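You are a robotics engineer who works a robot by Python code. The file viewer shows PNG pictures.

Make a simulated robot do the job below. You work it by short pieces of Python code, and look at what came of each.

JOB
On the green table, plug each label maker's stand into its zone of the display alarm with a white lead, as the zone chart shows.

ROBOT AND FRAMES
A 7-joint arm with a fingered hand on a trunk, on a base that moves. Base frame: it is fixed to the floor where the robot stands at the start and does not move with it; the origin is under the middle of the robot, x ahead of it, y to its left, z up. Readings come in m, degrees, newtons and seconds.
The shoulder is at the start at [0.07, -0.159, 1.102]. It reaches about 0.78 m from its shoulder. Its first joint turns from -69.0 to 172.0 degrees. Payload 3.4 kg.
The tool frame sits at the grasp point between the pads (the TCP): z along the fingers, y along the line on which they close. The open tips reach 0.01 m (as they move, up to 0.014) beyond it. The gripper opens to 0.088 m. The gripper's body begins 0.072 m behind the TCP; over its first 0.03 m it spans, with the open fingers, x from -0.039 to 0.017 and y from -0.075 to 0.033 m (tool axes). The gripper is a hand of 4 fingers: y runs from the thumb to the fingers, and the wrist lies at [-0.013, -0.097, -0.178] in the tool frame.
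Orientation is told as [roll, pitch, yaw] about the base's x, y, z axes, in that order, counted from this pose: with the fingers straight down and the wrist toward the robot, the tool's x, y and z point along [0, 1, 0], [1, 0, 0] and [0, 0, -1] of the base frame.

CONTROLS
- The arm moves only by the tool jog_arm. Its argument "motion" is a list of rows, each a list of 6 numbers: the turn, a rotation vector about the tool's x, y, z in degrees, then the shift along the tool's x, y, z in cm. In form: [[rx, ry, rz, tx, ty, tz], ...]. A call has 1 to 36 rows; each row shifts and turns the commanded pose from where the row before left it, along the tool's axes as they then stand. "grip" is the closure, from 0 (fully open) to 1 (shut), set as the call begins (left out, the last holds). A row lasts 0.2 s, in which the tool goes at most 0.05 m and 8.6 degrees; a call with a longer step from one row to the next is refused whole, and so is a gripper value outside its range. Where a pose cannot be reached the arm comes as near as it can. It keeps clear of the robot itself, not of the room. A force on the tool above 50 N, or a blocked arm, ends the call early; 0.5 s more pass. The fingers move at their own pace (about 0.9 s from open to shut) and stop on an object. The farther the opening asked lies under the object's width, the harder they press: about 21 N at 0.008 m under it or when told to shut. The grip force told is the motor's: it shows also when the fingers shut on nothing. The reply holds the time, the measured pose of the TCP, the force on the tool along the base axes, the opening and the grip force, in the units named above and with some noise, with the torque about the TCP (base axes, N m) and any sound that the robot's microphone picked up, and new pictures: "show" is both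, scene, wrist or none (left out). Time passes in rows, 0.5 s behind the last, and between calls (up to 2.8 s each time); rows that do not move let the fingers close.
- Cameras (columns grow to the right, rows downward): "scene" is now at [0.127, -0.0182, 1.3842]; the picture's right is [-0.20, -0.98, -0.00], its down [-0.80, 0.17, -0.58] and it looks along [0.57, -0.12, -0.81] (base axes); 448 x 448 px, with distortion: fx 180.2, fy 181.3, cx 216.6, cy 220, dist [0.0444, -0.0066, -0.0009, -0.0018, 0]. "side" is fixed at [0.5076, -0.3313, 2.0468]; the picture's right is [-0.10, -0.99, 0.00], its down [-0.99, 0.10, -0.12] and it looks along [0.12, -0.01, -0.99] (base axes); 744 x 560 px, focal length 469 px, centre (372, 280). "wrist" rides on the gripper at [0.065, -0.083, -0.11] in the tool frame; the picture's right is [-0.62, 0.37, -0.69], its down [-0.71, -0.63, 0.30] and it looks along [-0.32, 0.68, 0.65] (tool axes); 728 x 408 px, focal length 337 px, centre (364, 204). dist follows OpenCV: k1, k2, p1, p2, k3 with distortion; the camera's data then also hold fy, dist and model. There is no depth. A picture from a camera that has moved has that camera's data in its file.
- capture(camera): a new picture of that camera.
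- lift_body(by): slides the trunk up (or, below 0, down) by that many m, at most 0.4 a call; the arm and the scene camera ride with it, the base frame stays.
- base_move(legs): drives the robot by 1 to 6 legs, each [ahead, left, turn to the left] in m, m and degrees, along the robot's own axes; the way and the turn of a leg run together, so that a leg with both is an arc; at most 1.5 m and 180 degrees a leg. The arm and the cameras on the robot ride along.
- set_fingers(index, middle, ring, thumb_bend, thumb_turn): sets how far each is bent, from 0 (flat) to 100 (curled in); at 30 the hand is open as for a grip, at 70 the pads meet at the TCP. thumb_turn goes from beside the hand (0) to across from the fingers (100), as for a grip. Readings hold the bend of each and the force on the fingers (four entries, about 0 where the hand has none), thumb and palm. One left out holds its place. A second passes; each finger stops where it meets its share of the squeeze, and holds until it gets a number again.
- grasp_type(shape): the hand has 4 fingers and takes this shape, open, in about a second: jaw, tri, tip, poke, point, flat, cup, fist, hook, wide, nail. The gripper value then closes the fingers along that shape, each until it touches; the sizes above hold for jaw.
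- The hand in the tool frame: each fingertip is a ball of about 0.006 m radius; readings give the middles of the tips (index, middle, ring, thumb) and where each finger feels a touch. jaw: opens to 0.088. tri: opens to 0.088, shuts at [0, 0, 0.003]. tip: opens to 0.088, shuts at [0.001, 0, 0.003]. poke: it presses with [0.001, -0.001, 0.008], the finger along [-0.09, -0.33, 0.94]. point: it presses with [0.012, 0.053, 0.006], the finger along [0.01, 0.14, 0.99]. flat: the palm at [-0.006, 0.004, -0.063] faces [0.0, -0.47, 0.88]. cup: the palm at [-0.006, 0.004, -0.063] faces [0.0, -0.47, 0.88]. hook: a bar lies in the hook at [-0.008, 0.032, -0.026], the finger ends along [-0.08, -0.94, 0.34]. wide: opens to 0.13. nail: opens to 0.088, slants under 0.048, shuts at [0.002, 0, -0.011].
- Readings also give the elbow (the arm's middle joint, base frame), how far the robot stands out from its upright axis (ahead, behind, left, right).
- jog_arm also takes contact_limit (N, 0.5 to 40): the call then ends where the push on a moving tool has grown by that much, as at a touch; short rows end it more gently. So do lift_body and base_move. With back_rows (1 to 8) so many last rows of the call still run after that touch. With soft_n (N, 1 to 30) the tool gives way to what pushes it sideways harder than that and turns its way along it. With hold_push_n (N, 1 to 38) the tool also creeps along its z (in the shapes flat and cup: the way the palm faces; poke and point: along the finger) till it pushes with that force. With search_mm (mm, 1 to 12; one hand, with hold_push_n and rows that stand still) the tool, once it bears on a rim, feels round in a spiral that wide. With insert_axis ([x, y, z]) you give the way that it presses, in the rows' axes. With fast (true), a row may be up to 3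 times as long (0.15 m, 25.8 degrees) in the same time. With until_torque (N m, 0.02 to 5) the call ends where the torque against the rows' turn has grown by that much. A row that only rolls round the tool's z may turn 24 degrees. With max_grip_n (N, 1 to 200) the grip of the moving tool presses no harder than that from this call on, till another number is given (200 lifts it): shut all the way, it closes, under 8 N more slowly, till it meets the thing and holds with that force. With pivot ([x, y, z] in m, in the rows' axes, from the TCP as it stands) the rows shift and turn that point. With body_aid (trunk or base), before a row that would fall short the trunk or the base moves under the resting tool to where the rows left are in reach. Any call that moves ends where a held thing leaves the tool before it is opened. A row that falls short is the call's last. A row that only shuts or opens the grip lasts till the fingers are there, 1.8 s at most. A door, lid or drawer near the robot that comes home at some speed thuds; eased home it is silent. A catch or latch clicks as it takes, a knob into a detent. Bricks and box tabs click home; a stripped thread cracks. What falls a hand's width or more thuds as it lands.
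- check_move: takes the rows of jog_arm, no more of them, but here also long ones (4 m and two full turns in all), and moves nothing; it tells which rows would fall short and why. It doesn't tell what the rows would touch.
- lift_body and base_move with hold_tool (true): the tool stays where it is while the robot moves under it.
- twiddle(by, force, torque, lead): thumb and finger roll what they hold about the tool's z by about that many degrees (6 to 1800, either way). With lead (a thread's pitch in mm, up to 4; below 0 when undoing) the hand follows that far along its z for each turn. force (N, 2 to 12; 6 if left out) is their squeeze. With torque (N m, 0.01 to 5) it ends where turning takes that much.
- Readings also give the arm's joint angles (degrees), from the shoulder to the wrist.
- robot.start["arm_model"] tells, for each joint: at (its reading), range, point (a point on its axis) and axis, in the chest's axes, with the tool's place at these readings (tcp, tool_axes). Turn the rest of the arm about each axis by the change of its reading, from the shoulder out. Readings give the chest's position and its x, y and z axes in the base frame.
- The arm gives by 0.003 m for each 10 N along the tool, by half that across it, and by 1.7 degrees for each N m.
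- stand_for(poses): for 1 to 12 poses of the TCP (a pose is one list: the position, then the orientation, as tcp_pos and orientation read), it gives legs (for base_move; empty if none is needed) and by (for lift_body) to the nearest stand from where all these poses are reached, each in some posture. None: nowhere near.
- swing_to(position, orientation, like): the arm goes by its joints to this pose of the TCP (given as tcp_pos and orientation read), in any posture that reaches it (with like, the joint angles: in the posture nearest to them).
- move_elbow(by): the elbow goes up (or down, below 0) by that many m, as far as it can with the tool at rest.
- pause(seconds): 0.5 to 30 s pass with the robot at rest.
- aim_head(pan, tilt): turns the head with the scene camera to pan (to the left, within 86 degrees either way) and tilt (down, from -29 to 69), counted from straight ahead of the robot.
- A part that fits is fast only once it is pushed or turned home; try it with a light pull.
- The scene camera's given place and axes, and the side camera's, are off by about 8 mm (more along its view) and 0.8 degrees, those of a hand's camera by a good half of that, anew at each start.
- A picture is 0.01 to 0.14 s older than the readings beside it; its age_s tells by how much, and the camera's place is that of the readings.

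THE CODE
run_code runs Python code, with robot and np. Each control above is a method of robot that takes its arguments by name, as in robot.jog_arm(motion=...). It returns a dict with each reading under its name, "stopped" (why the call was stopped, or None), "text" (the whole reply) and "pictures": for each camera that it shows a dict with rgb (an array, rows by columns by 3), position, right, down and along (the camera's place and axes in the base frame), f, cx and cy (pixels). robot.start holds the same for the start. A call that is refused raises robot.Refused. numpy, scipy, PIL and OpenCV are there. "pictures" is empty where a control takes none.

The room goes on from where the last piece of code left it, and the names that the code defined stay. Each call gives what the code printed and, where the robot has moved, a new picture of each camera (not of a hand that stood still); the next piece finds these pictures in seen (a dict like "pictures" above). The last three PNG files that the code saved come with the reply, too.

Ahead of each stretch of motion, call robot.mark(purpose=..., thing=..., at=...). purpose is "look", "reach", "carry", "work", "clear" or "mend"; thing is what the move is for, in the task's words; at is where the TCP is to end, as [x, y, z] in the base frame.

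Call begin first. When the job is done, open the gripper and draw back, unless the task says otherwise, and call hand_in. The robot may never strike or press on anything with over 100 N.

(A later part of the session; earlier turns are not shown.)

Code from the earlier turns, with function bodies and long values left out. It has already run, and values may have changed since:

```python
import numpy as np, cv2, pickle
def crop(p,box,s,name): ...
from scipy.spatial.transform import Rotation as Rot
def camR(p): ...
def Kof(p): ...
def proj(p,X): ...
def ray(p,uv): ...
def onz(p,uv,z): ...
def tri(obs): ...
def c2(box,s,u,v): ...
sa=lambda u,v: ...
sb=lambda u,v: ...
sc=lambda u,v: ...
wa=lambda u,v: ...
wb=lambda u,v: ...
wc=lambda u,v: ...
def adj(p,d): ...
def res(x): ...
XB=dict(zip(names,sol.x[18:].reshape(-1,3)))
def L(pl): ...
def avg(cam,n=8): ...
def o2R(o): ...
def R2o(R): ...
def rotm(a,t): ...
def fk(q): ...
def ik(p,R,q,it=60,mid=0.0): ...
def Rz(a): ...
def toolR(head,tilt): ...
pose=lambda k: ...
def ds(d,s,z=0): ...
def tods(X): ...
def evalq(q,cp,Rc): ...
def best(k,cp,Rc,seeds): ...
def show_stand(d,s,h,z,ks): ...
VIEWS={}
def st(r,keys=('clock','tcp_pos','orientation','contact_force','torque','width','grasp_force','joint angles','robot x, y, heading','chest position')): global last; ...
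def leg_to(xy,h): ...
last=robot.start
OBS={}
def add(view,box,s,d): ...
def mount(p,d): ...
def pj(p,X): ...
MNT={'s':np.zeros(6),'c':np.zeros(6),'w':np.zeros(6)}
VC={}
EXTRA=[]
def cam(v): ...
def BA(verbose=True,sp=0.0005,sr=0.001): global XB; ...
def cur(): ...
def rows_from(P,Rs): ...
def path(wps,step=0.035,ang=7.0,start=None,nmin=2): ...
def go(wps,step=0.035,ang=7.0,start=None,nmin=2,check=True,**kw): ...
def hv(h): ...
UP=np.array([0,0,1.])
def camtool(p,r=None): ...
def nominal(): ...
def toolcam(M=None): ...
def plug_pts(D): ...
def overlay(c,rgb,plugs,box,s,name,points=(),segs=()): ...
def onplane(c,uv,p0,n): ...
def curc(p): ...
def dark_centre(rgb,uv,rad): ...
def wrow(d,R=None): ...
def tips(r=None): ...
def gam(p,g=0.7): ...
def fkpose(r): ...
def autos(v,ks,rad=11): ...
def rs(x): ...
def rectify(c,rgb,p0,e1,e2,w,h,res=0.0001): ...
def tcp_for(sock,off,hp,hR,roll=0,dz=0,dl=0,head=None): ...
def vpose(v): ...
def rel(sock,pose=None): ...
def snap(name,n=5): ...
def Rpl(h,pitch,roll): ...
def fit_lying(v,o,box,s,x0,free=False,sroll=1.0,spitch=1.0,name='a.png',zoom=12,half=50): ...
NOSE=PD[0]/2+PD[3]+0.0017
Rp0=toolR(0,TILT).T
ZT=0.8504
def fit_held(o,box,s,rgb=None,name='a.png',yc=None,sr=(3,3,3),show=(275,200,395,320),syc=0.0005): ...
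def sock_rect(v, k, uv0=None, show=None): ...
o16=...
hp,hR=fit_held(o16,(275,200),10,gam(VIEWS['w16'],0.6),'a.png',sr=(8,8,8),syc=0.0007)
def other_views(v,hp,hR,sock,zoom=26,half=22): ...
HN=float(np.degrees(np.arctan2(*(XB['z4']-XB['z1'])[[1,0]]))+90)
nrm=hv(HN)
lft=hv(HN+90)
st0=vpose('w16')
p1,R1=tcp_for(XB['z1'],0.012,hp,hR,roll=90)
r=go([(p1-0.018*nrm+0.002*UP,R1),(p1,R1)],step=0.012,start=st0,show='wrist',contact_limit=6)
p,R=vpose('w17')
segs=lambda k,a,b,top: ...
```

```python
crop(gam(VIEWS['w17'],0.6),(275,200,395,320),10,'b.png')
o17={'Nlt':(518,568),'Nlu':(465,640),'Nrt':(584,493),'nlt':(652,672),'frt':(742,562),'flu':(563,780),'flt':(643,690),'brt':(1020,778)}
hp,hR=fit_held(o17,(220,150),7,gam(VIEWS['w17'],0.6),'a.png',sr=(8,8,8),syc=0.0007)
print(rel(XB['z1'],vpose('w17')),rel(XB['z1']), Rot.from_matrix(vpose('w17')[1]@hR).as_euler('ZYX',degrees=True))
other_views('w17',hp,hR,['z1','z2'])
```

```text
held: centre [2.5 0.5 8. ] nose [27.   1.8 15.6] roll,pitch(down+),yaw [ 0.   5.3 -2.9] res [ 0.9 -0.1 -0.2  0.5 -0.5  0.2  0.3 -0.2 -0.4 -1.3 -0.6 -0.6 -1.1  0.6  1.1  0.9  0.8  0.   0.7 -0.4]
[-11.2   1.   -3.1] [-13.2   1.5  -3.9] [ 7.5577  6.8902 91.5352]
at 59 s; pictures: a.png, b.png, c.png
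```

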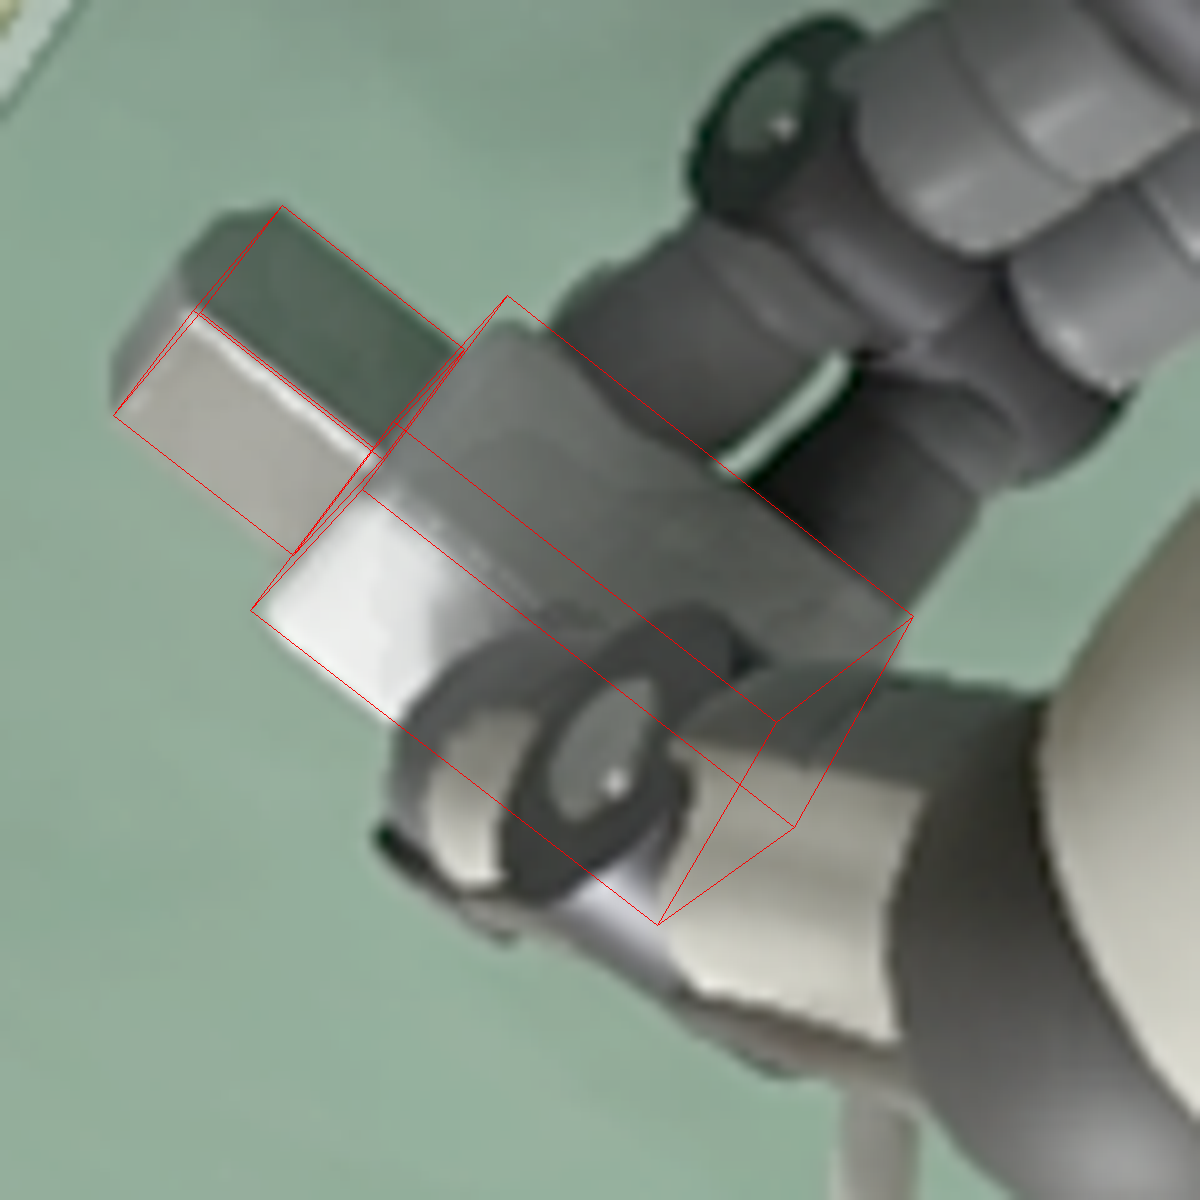

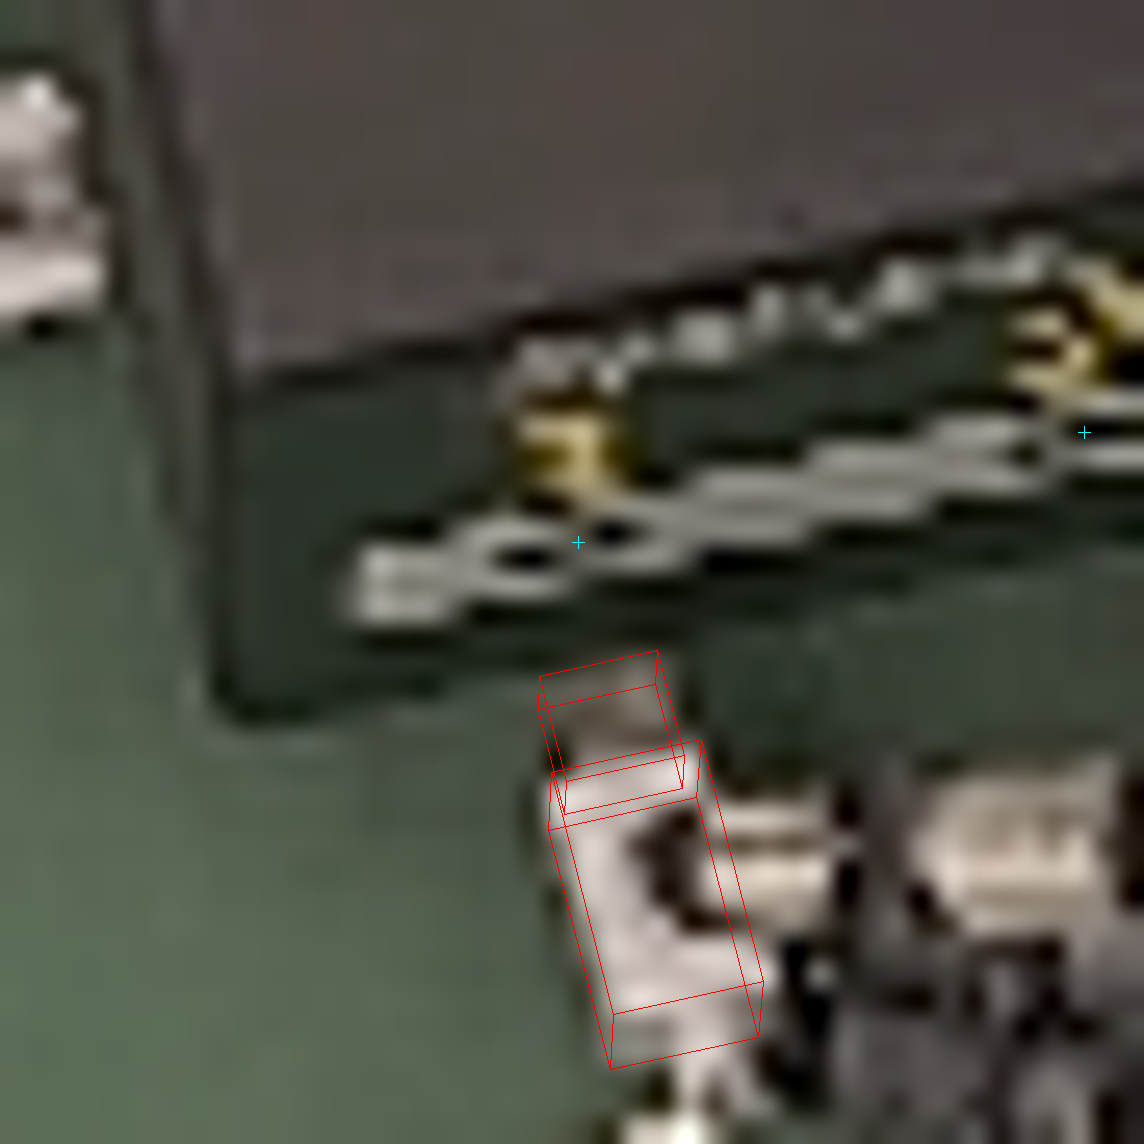

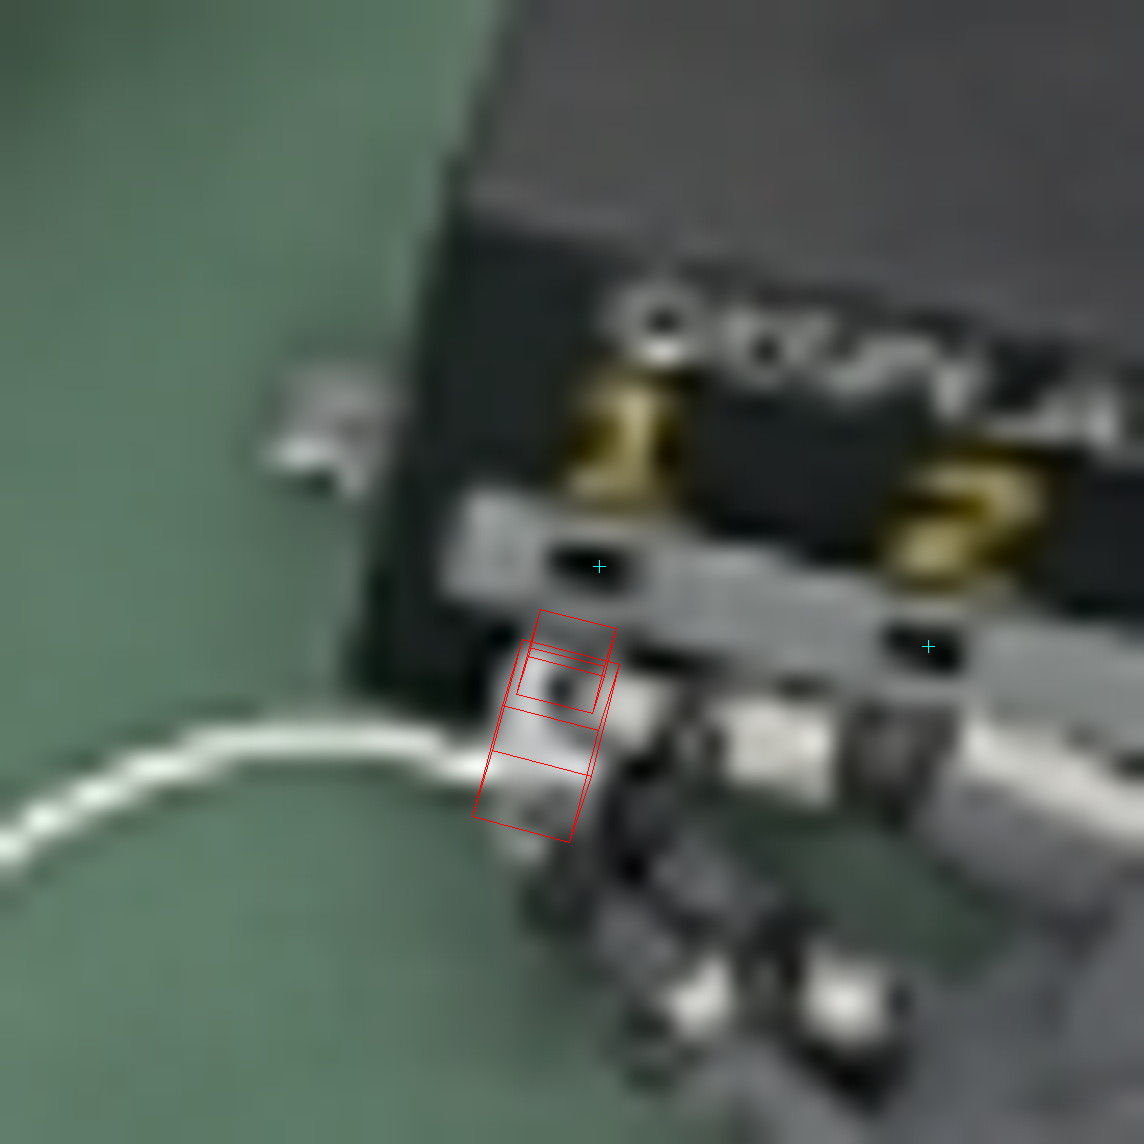

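```python
tc=toolcam(); vd=(hp+hR[:,0]*NOSE)-tc['position']; vd/=np.linalg.norm(vd)
hp=hp-0.0012*vd; hR=Rp0@Rot.from_euler('xyz',[-0.5,4.5,-1.5],degrees=True).as_matrix()
nose=np.array([0.027,0.0018,0.0156])-0.0013*vd; hp=nose-hR[:,0]*NOSE
pa,Ra=vpose('w17'); st0=((2*pa+cur()[0])/3,Ra); print(rel(XB['z1'],st0))
p1,R1=tcp_for(XB['z1'],0.005,hp,hR,roll=90)
robot.mark(purpose='work',thing='white lead plug into zone 1 of the display alarm',at=tcp_for(XB['z1'],-0.013,hp,hR,roll=90)[0].tolist())
rows=path([(p1,R1)],step=0.003,ang=2,start=st0)+[wrow(0.0015*nrm,R1)]*12
r=st(robot.jog_arm(motion=rows,contact_limit=4,show='wrist')); tips(); print(rel(XB['z1']),rel(XB['z1'],curc(r['pictures']['wrist'])))
snap('w18'); p,R=vpose('w18')
overlay(cam('w18'),gam(VIEWS['w18'],0.6),[(p+R@hp,R@hR)],(220,150,400,330),7,'a.png',points=[XB['z1']],segs=segs('z1',0.0325,-0.15,0.063))
other_views('w18',hp,hR,['z1','z2'])
```

```text
[-11.8  -0.   -2.7]
stopped: stopped in row 13: the force on the tool changed by as much as was asked; the commanded pose now lies on the row's line, as far along as the tool got | clock=62.1 tcp_pos=[0.8481, -0.4051, 0.8943] orientation=[118.6, 88.4, 18.8] contact_force=[0.0, -0.9, 1.6] torque=[0.02, -0.03, -0.01] width=0.0075 grasp_force=21.1 joint angles=[79.4, 76.9, 70.1, 90.9, 154.2, 22.6, -83.9] robot x, y, heading=[0.244, -0.52, 37.9] chest position=[0.2458, -0.5216, 1.1651]
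   extra {'touch': [[0.0074, 0.0065, 0.0034], [-0.0063, 0.0061, 0.0024], None, [0.0013, -0.0061, 0.003]], "joints allow a turn about the tool's z of": [80.0, -180.0], 'stopped in row 13': "the force on the tool changed by as much as was asked; the commanded pose now lies on the row's line, as far along as the tool got"}
   tips [[0.0075, 0.0094, 0.0026], [-0.0063, 0.009, 0.0029], [-0.0209, -0.004, -0.0551], [0.002, -0.0114, 0.0028]] ff [7.9, 10.9, 0.1, 0.0, 20.2, 0.1] bend [67.0, 68.0, 100.0, 66.0, 100.0]
[ 3.9 -0.5 -1.6] [ 4.8 -1.4 -0.3]
at 62 s; pictures: scene, wrist, side, a.png, b.png, c.png
```

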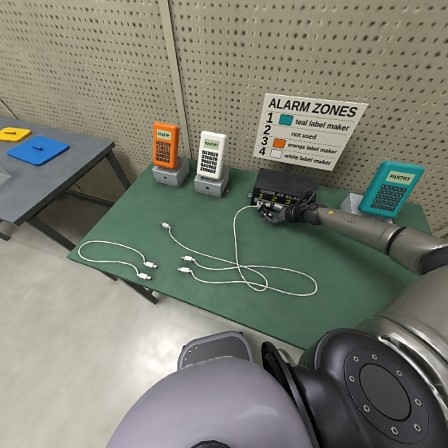

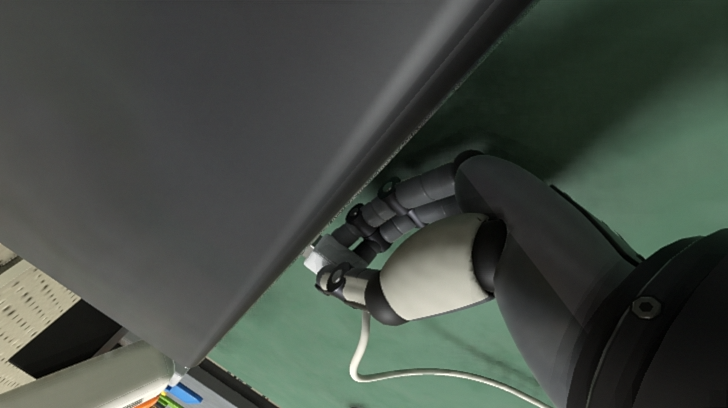

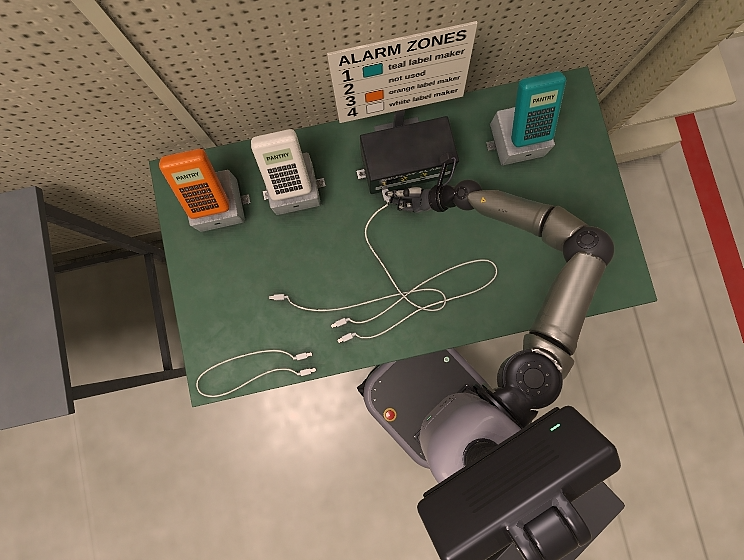

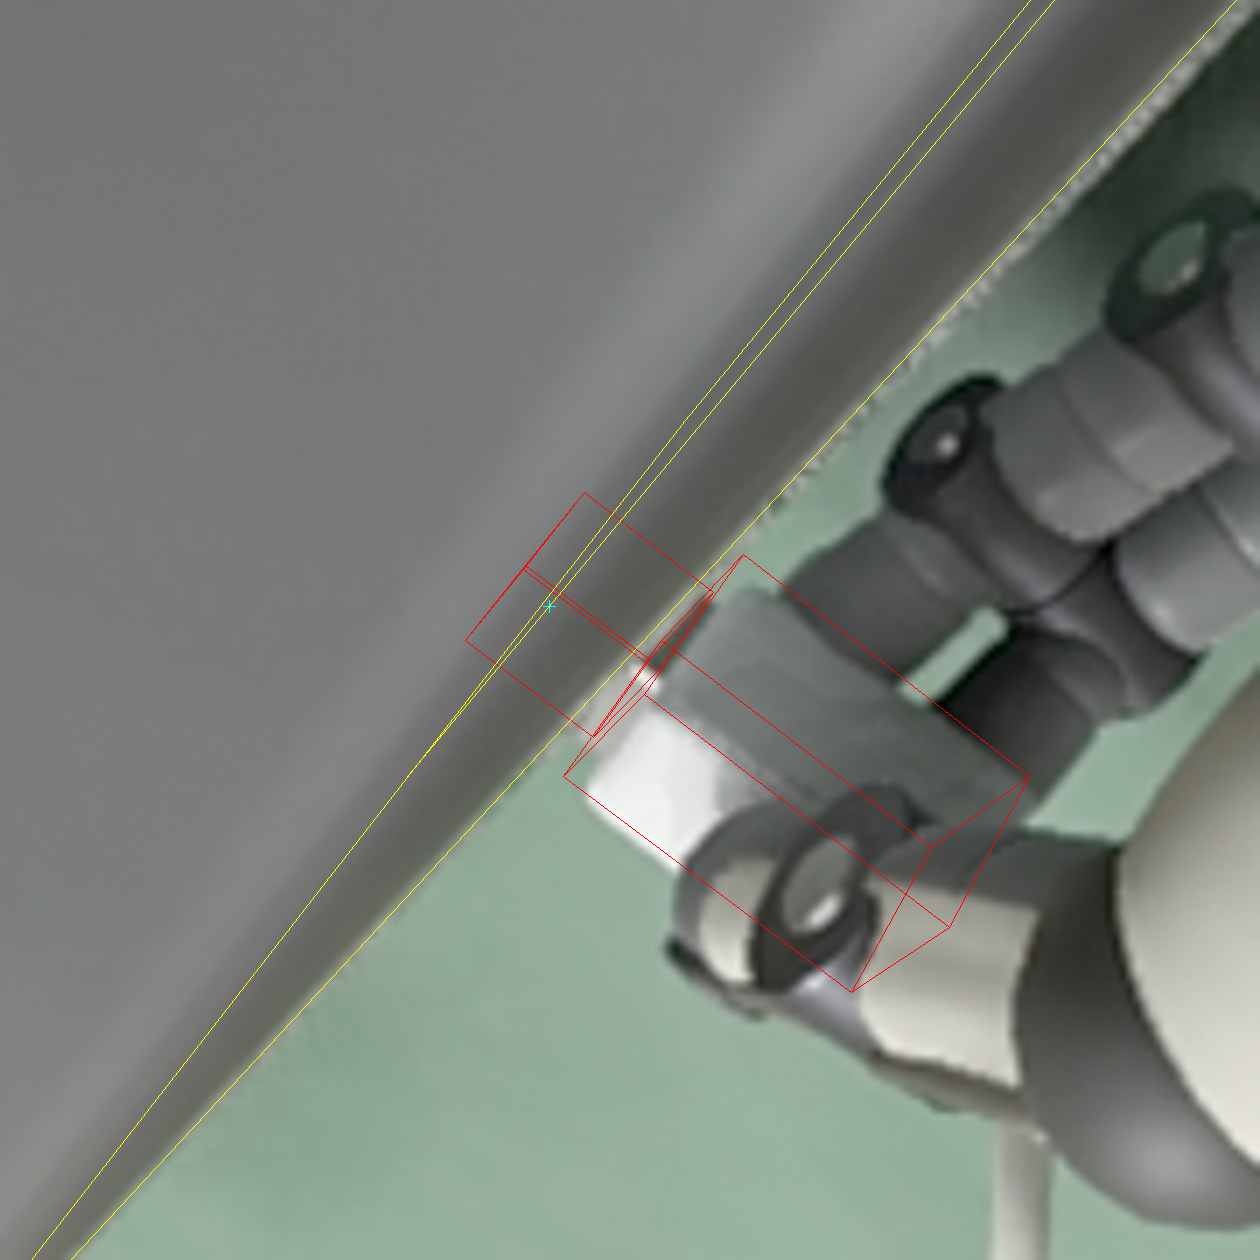

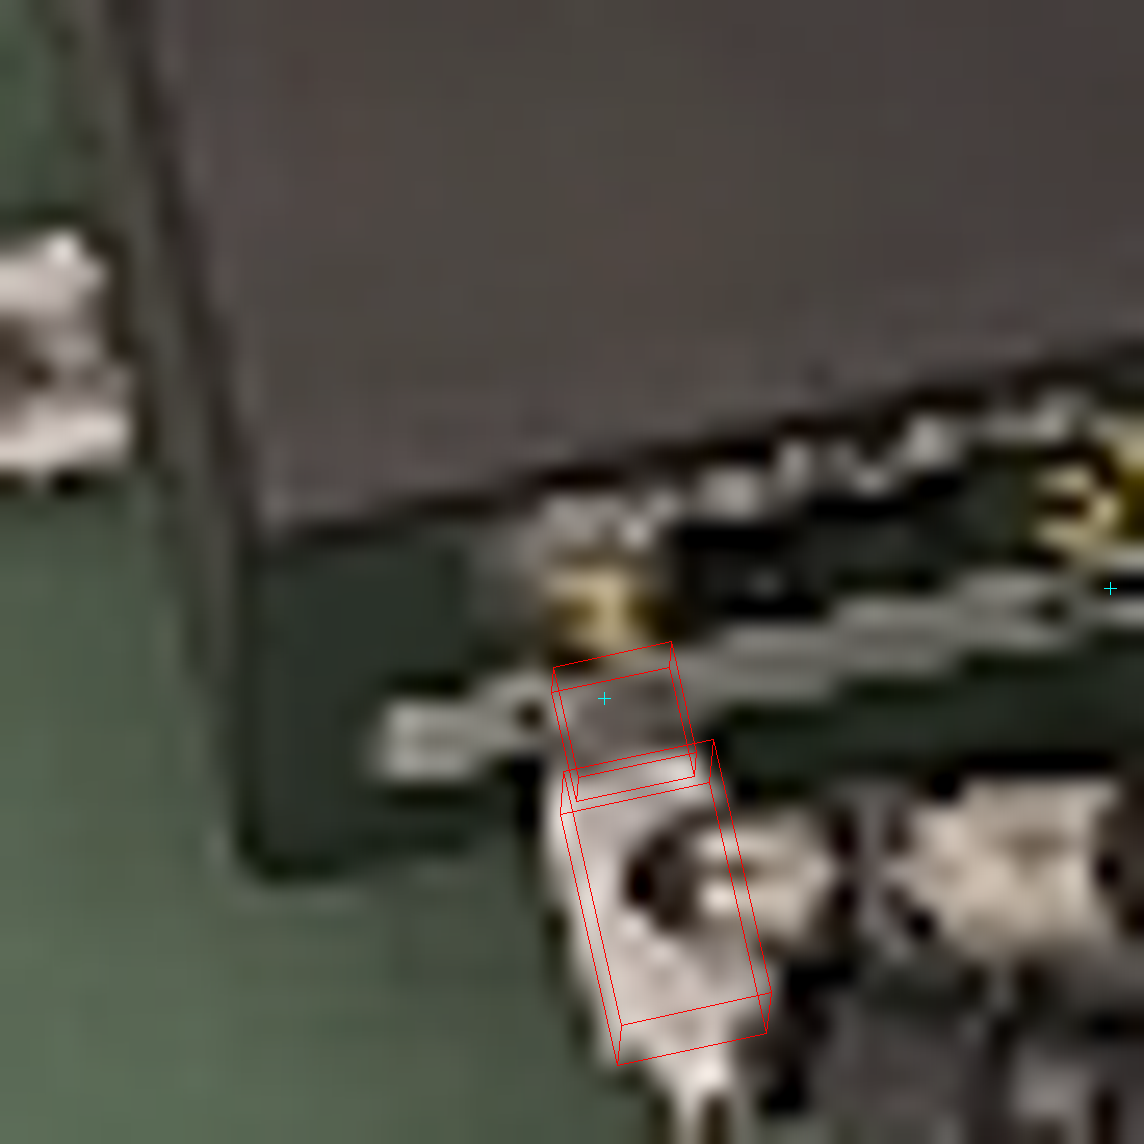

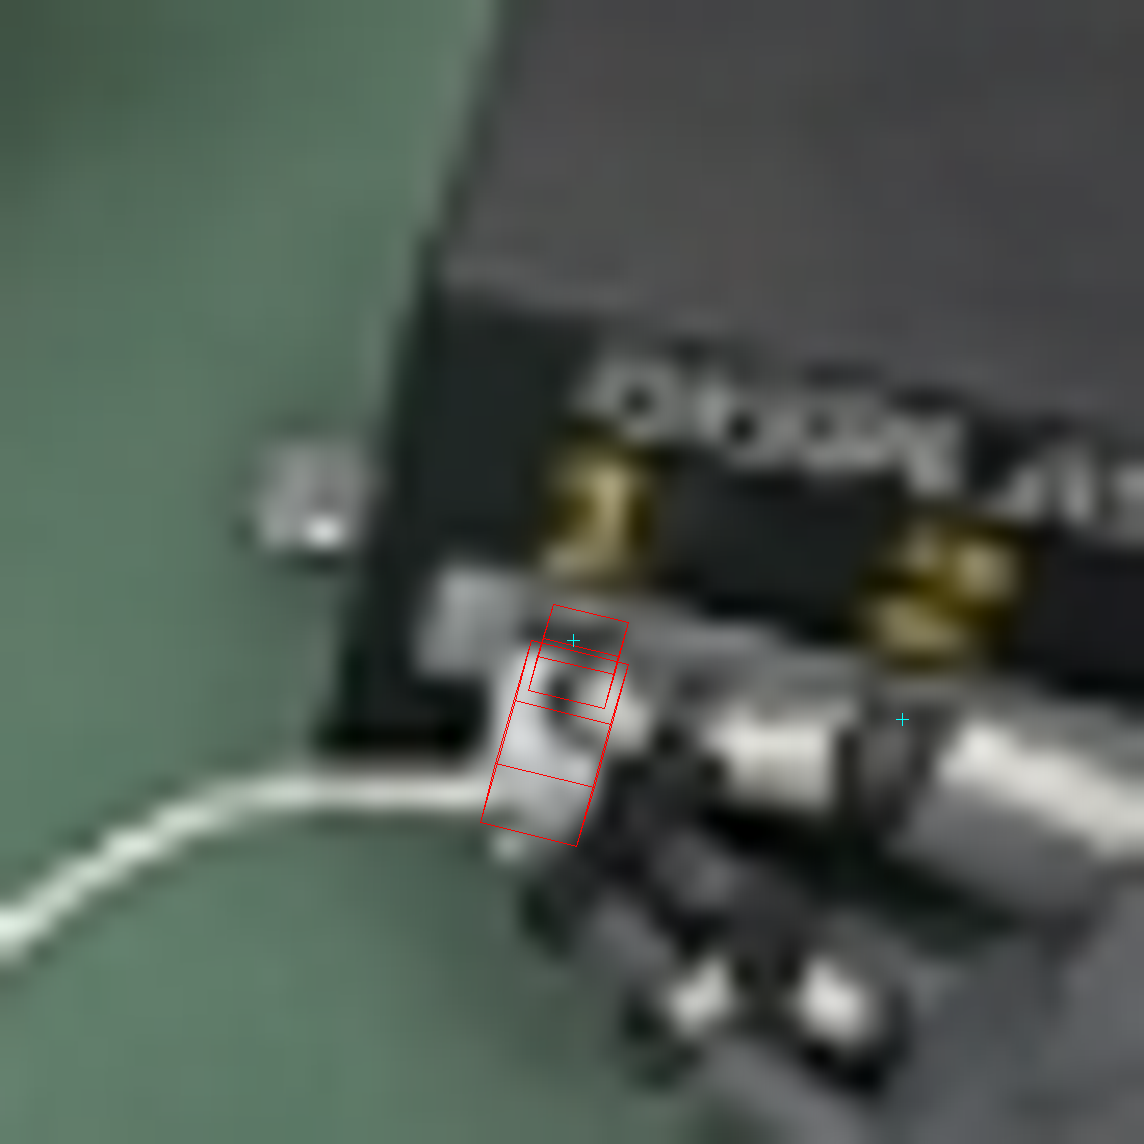

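```python
def frc(r=None):
    r=r or last; f=np.array(r.get('mean force',r['contact_force'])); return np.array([f@nrm,f@lft,f[2]]).round(1)
rows=[wrow(0.001*nrm+0.0008*UP,R1)]+[wrow(0.001*nrm,R1)]*4+[[0]*6]*2
r=st(robot.jog_arm(motion=rows,contact_limit=8,show='wrist')); tips(); print(rel(XB['z1']),rel(XB['z1'],curc(r['pictures']['wrist'])),'F',frc())
snap('w19'); p,R=vpose('w19')
overlay(cam('w19'),gam(VIEWS['w19'],0.6),[(p+R@hp,R@hR)],(220,150,400,330),7,'a.png',points=[XB['z1']],segs=segs('z1',0.0325,-0.15,0.063))
other_views('w19',hp,hR,['z1','z2'])
```

```text
stopped: None | clock=63.7 tcp_pos=[0.8513, -0.4048, 0.8959] orientation=[116.8, 88.4, 17.0] contact_force=[-4.2, -1.6, 0.5] torque=[0.03, 0.0, -0.01] width=0.0075 grasp_force=21.3 joint angles=[79.4, 76.4, 70.2, 89.9, 154.3, 23.3, -83.9] robot x, y, heading=[0.2439, -0.52, 37.9] chest position=[0.2462, -0.5225, 1.1647]
   extra {'mean force': [-3.95, -1.92, -0.03], 'touch': [[0.0071, 0.0068, 0.0027], [-0.0072, 0.0056, 0.0027], None, [0.0004, -0.0075, 0.0012]], "joints allow a turn about the tool's z of": [80.0, -180.0]}
   tips [[0.0075, 0.0094, 0.0026], [-0.0063, 0.009, 0.0029], [-0.0209, -0.004, -0.0551], [0.0009, -0.0109, 0.0026]] ff [8.4, 11.7, 0.1, 0.1, 20.2, 0.0] bend [66.0, 68.0, 100.0, 66.0, 100.0]
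[ 7.1 -0.6  0. ] [ 8.  -0.7  0.6] F [-4.2 -1.4 -0. ]
at 64 s; pictures: scene, wrist, side, a.png, b.png, c.png
```

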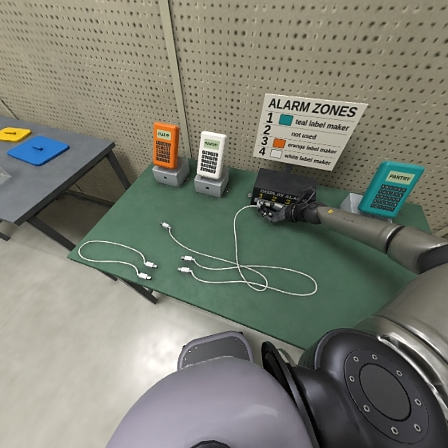

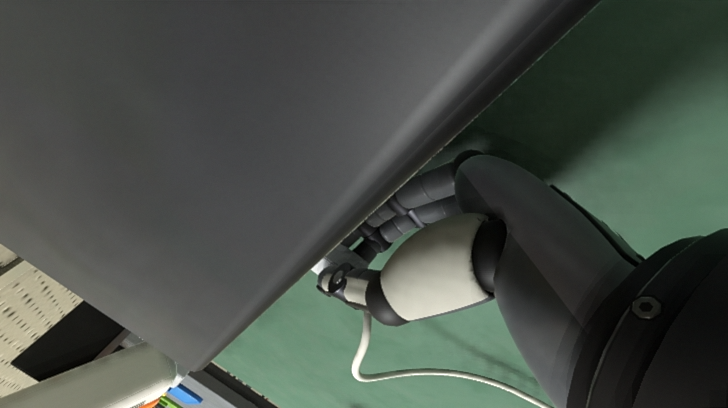

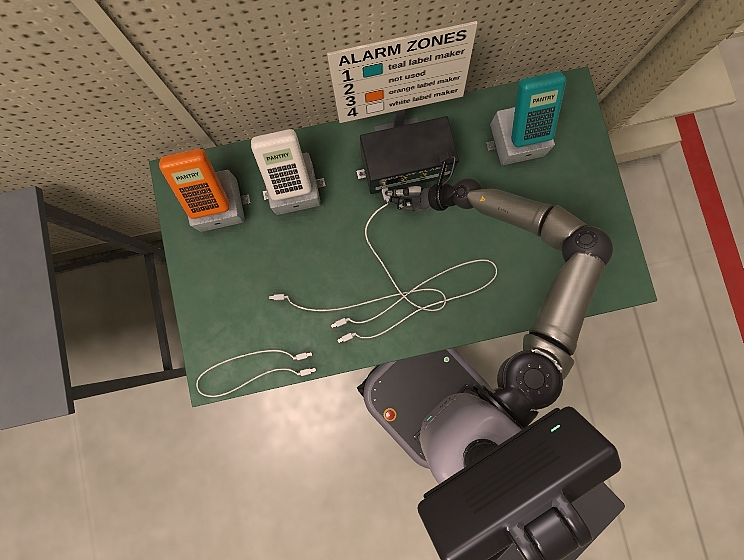

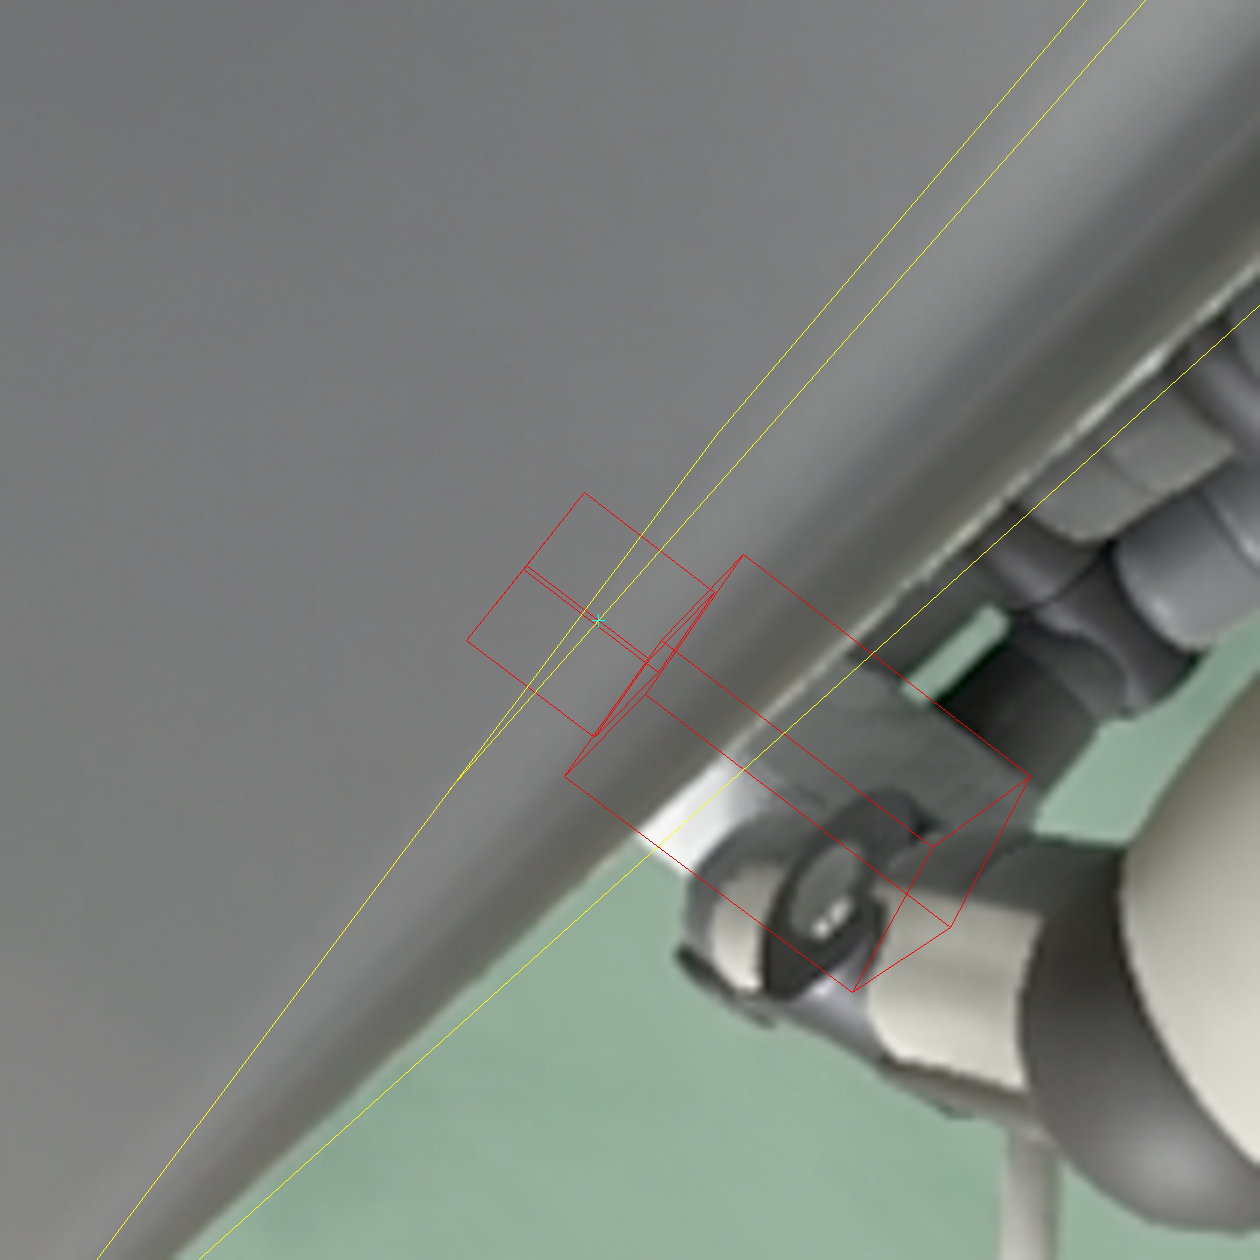

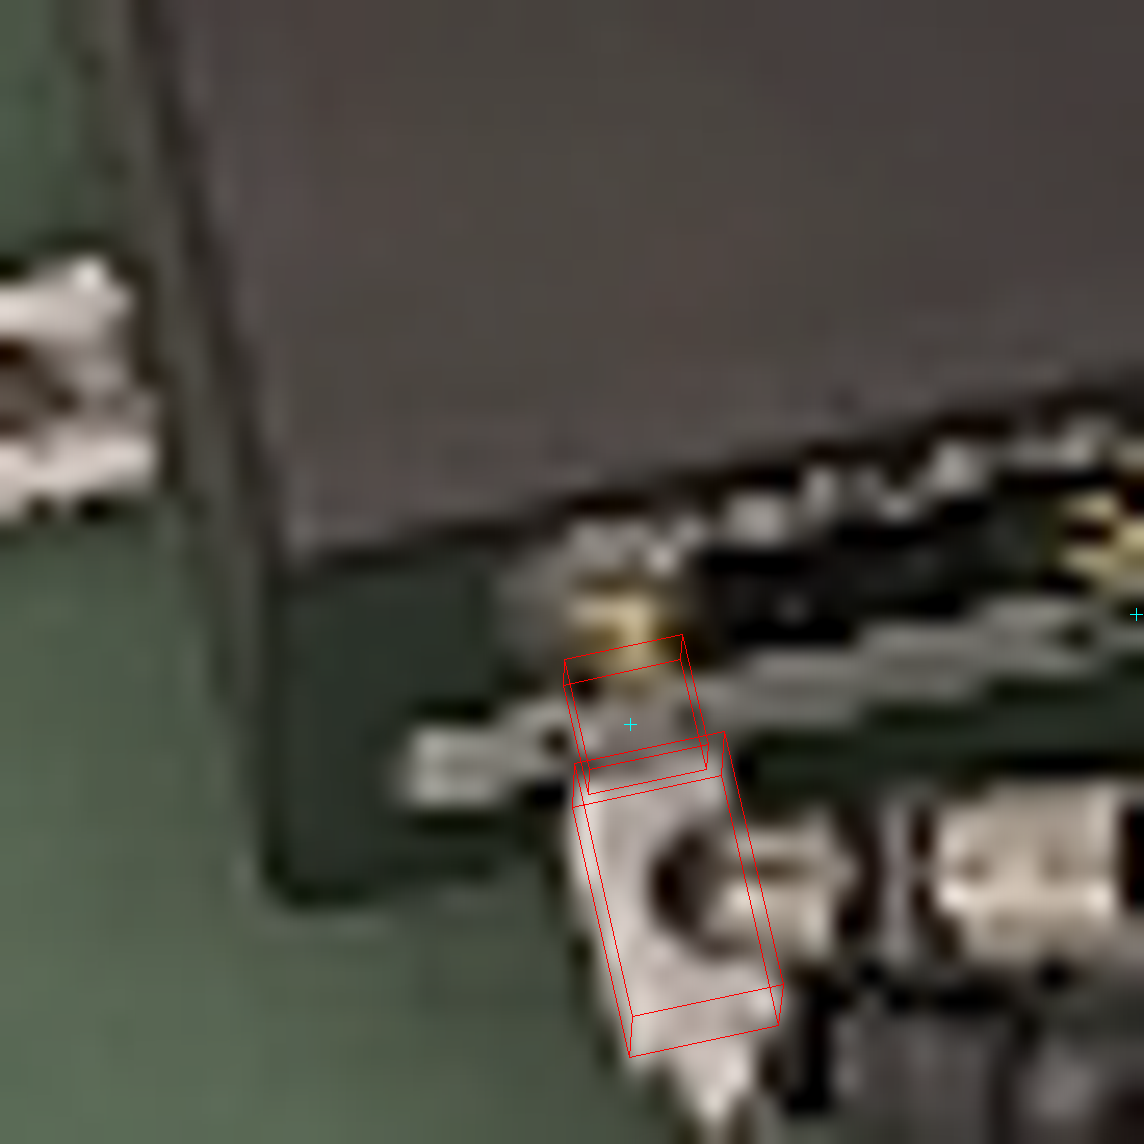

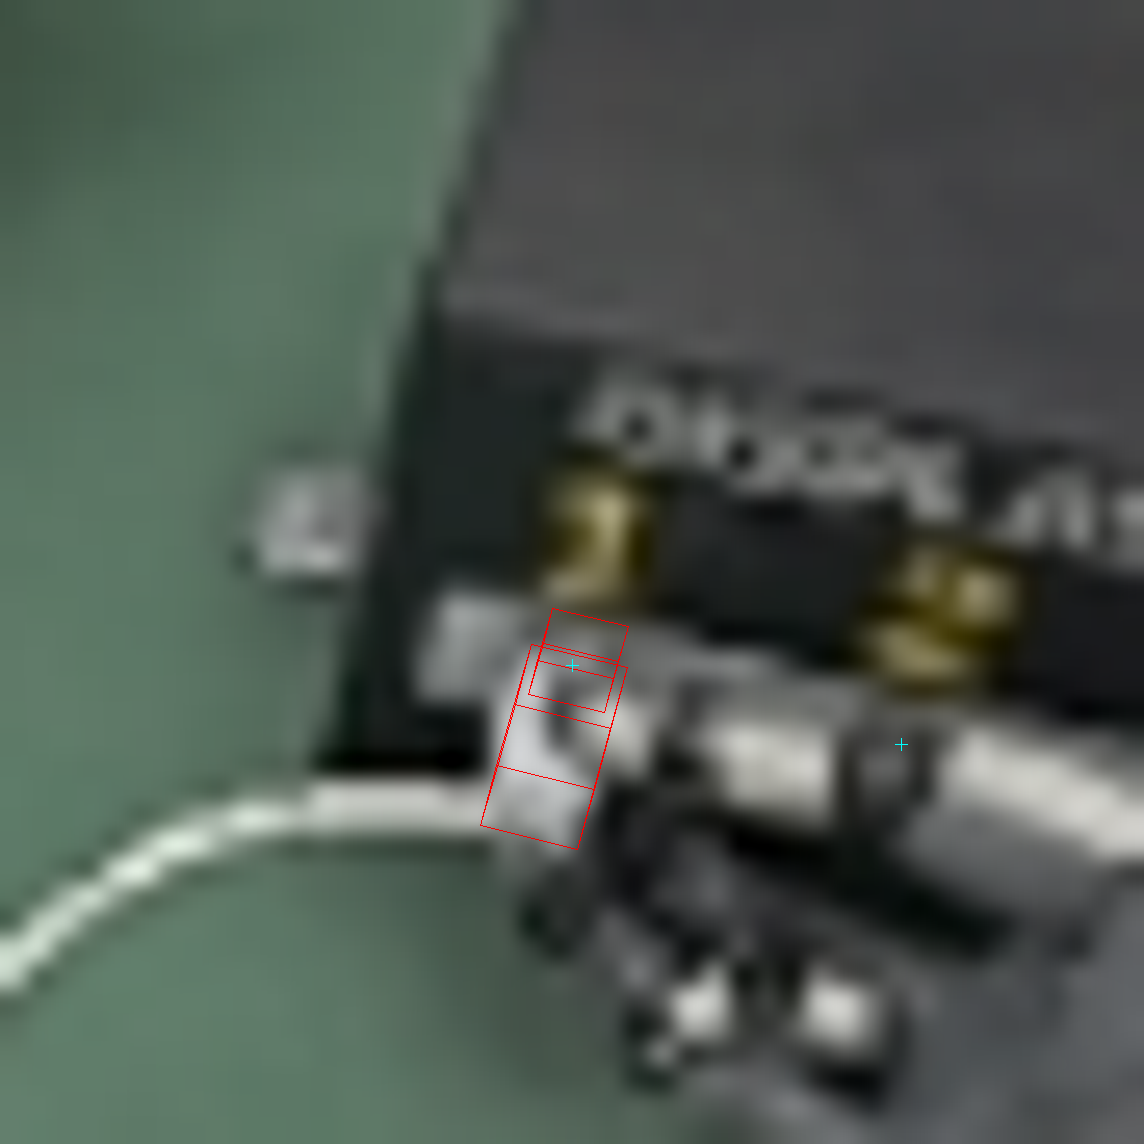

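```python
rows=[wrow(0.0012*nrm-0.0005*lft,R1)]+[wrow(0.0012*nrm,R1)]*9+[[0]*6]*2
r=st(robot.jog_arm(motion=rows,contact_limit=11,show='wrist')); tips(); print(rel(XB['z1']),rel(XB['z1'],curc(r['pictures']['wrist'])),'F',frc())
snap('w20'); p,R=vpose('w20')
overlay(cam('w20'),gam(VIEWS['w20'],0.6),[(p+R@hp,R@hR)],(220,150,400,330),7,'a.png',points=[XB['z1']],segs=segs('z1',0.0325,-0.15,0.063))
def seat_views(k,zoom=26,half=22,depth=0.0129):
    pc=XB[k]-(NOSE-depth)*nrm; Rp=Rpl(HN,0,90)
    for cn,key,nm_ in (('side','s','b.png'),('scene','c','c.png')):
        q,_=avg(cn,10); c=mount(q,MNT[key]); u=pj(c,pc)[0].astype(int)
        overlay(c,gam(q,0.8),[(pc,Rp)],(u[0]-half,u[1]-half,u[0]+half,u[1]+half),zoom,nm_,points=[XB[k]])
seat_views('z1')
```

```text
stopped: stopped in row 10: the force on the tool changed by as much as was asked; the commanded pose now lies on the row's line, as far along as the tool got | clock=66.3 tcp_pos=[0.8562, -0.4049, 0.8928] orientation=[120.5, 89.0, 21.9] contact_force=[-5.6, -0.8, 2.7] torque=[0.02, -0.03, 0.03] width=0.0079 grasp_force=21.2 joint angles=[78.5, 75.3, 71.0, 87.3, 155.6, 25.8, -85.2] robot x, y, heading=[0.2441, -0.52, 37.9] chest position=[0.2448, -0.5236, 1.164]
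   extra {'touch': [[0.0067, 0.0062, 0.0031], [-0.0065, 0.0074, 0.0033], None, [0.0, -0.0068, 0.0018]], "joints allow a turn about the tool's z of": [70.0, -170.0], 'stopped in row 10': "the force on the tool changed by as much as was asked; the commanded pose now lies on the row's line, as far along as the tool got"}
   tips [[0.0075, 0.0094, 0.0026], [-0.008, 0.0101, 0.0028], [-0.0209, -0.004, -0.0551], [-0.0009, -0.0111, 0.0017]] ff [7.0, 11.0, 0.0, 0.0, 21.2, 0.0] bend [67.0, 67.0, 100.0, 66.0, 100.0]
[11.9 -0.7 -3.4] [11.  -0.7 -2.1] F [-5.7 -0.1  2.7]
at 66 s; pictures: scene, wrist, side, a.png, b.png, c.png
```

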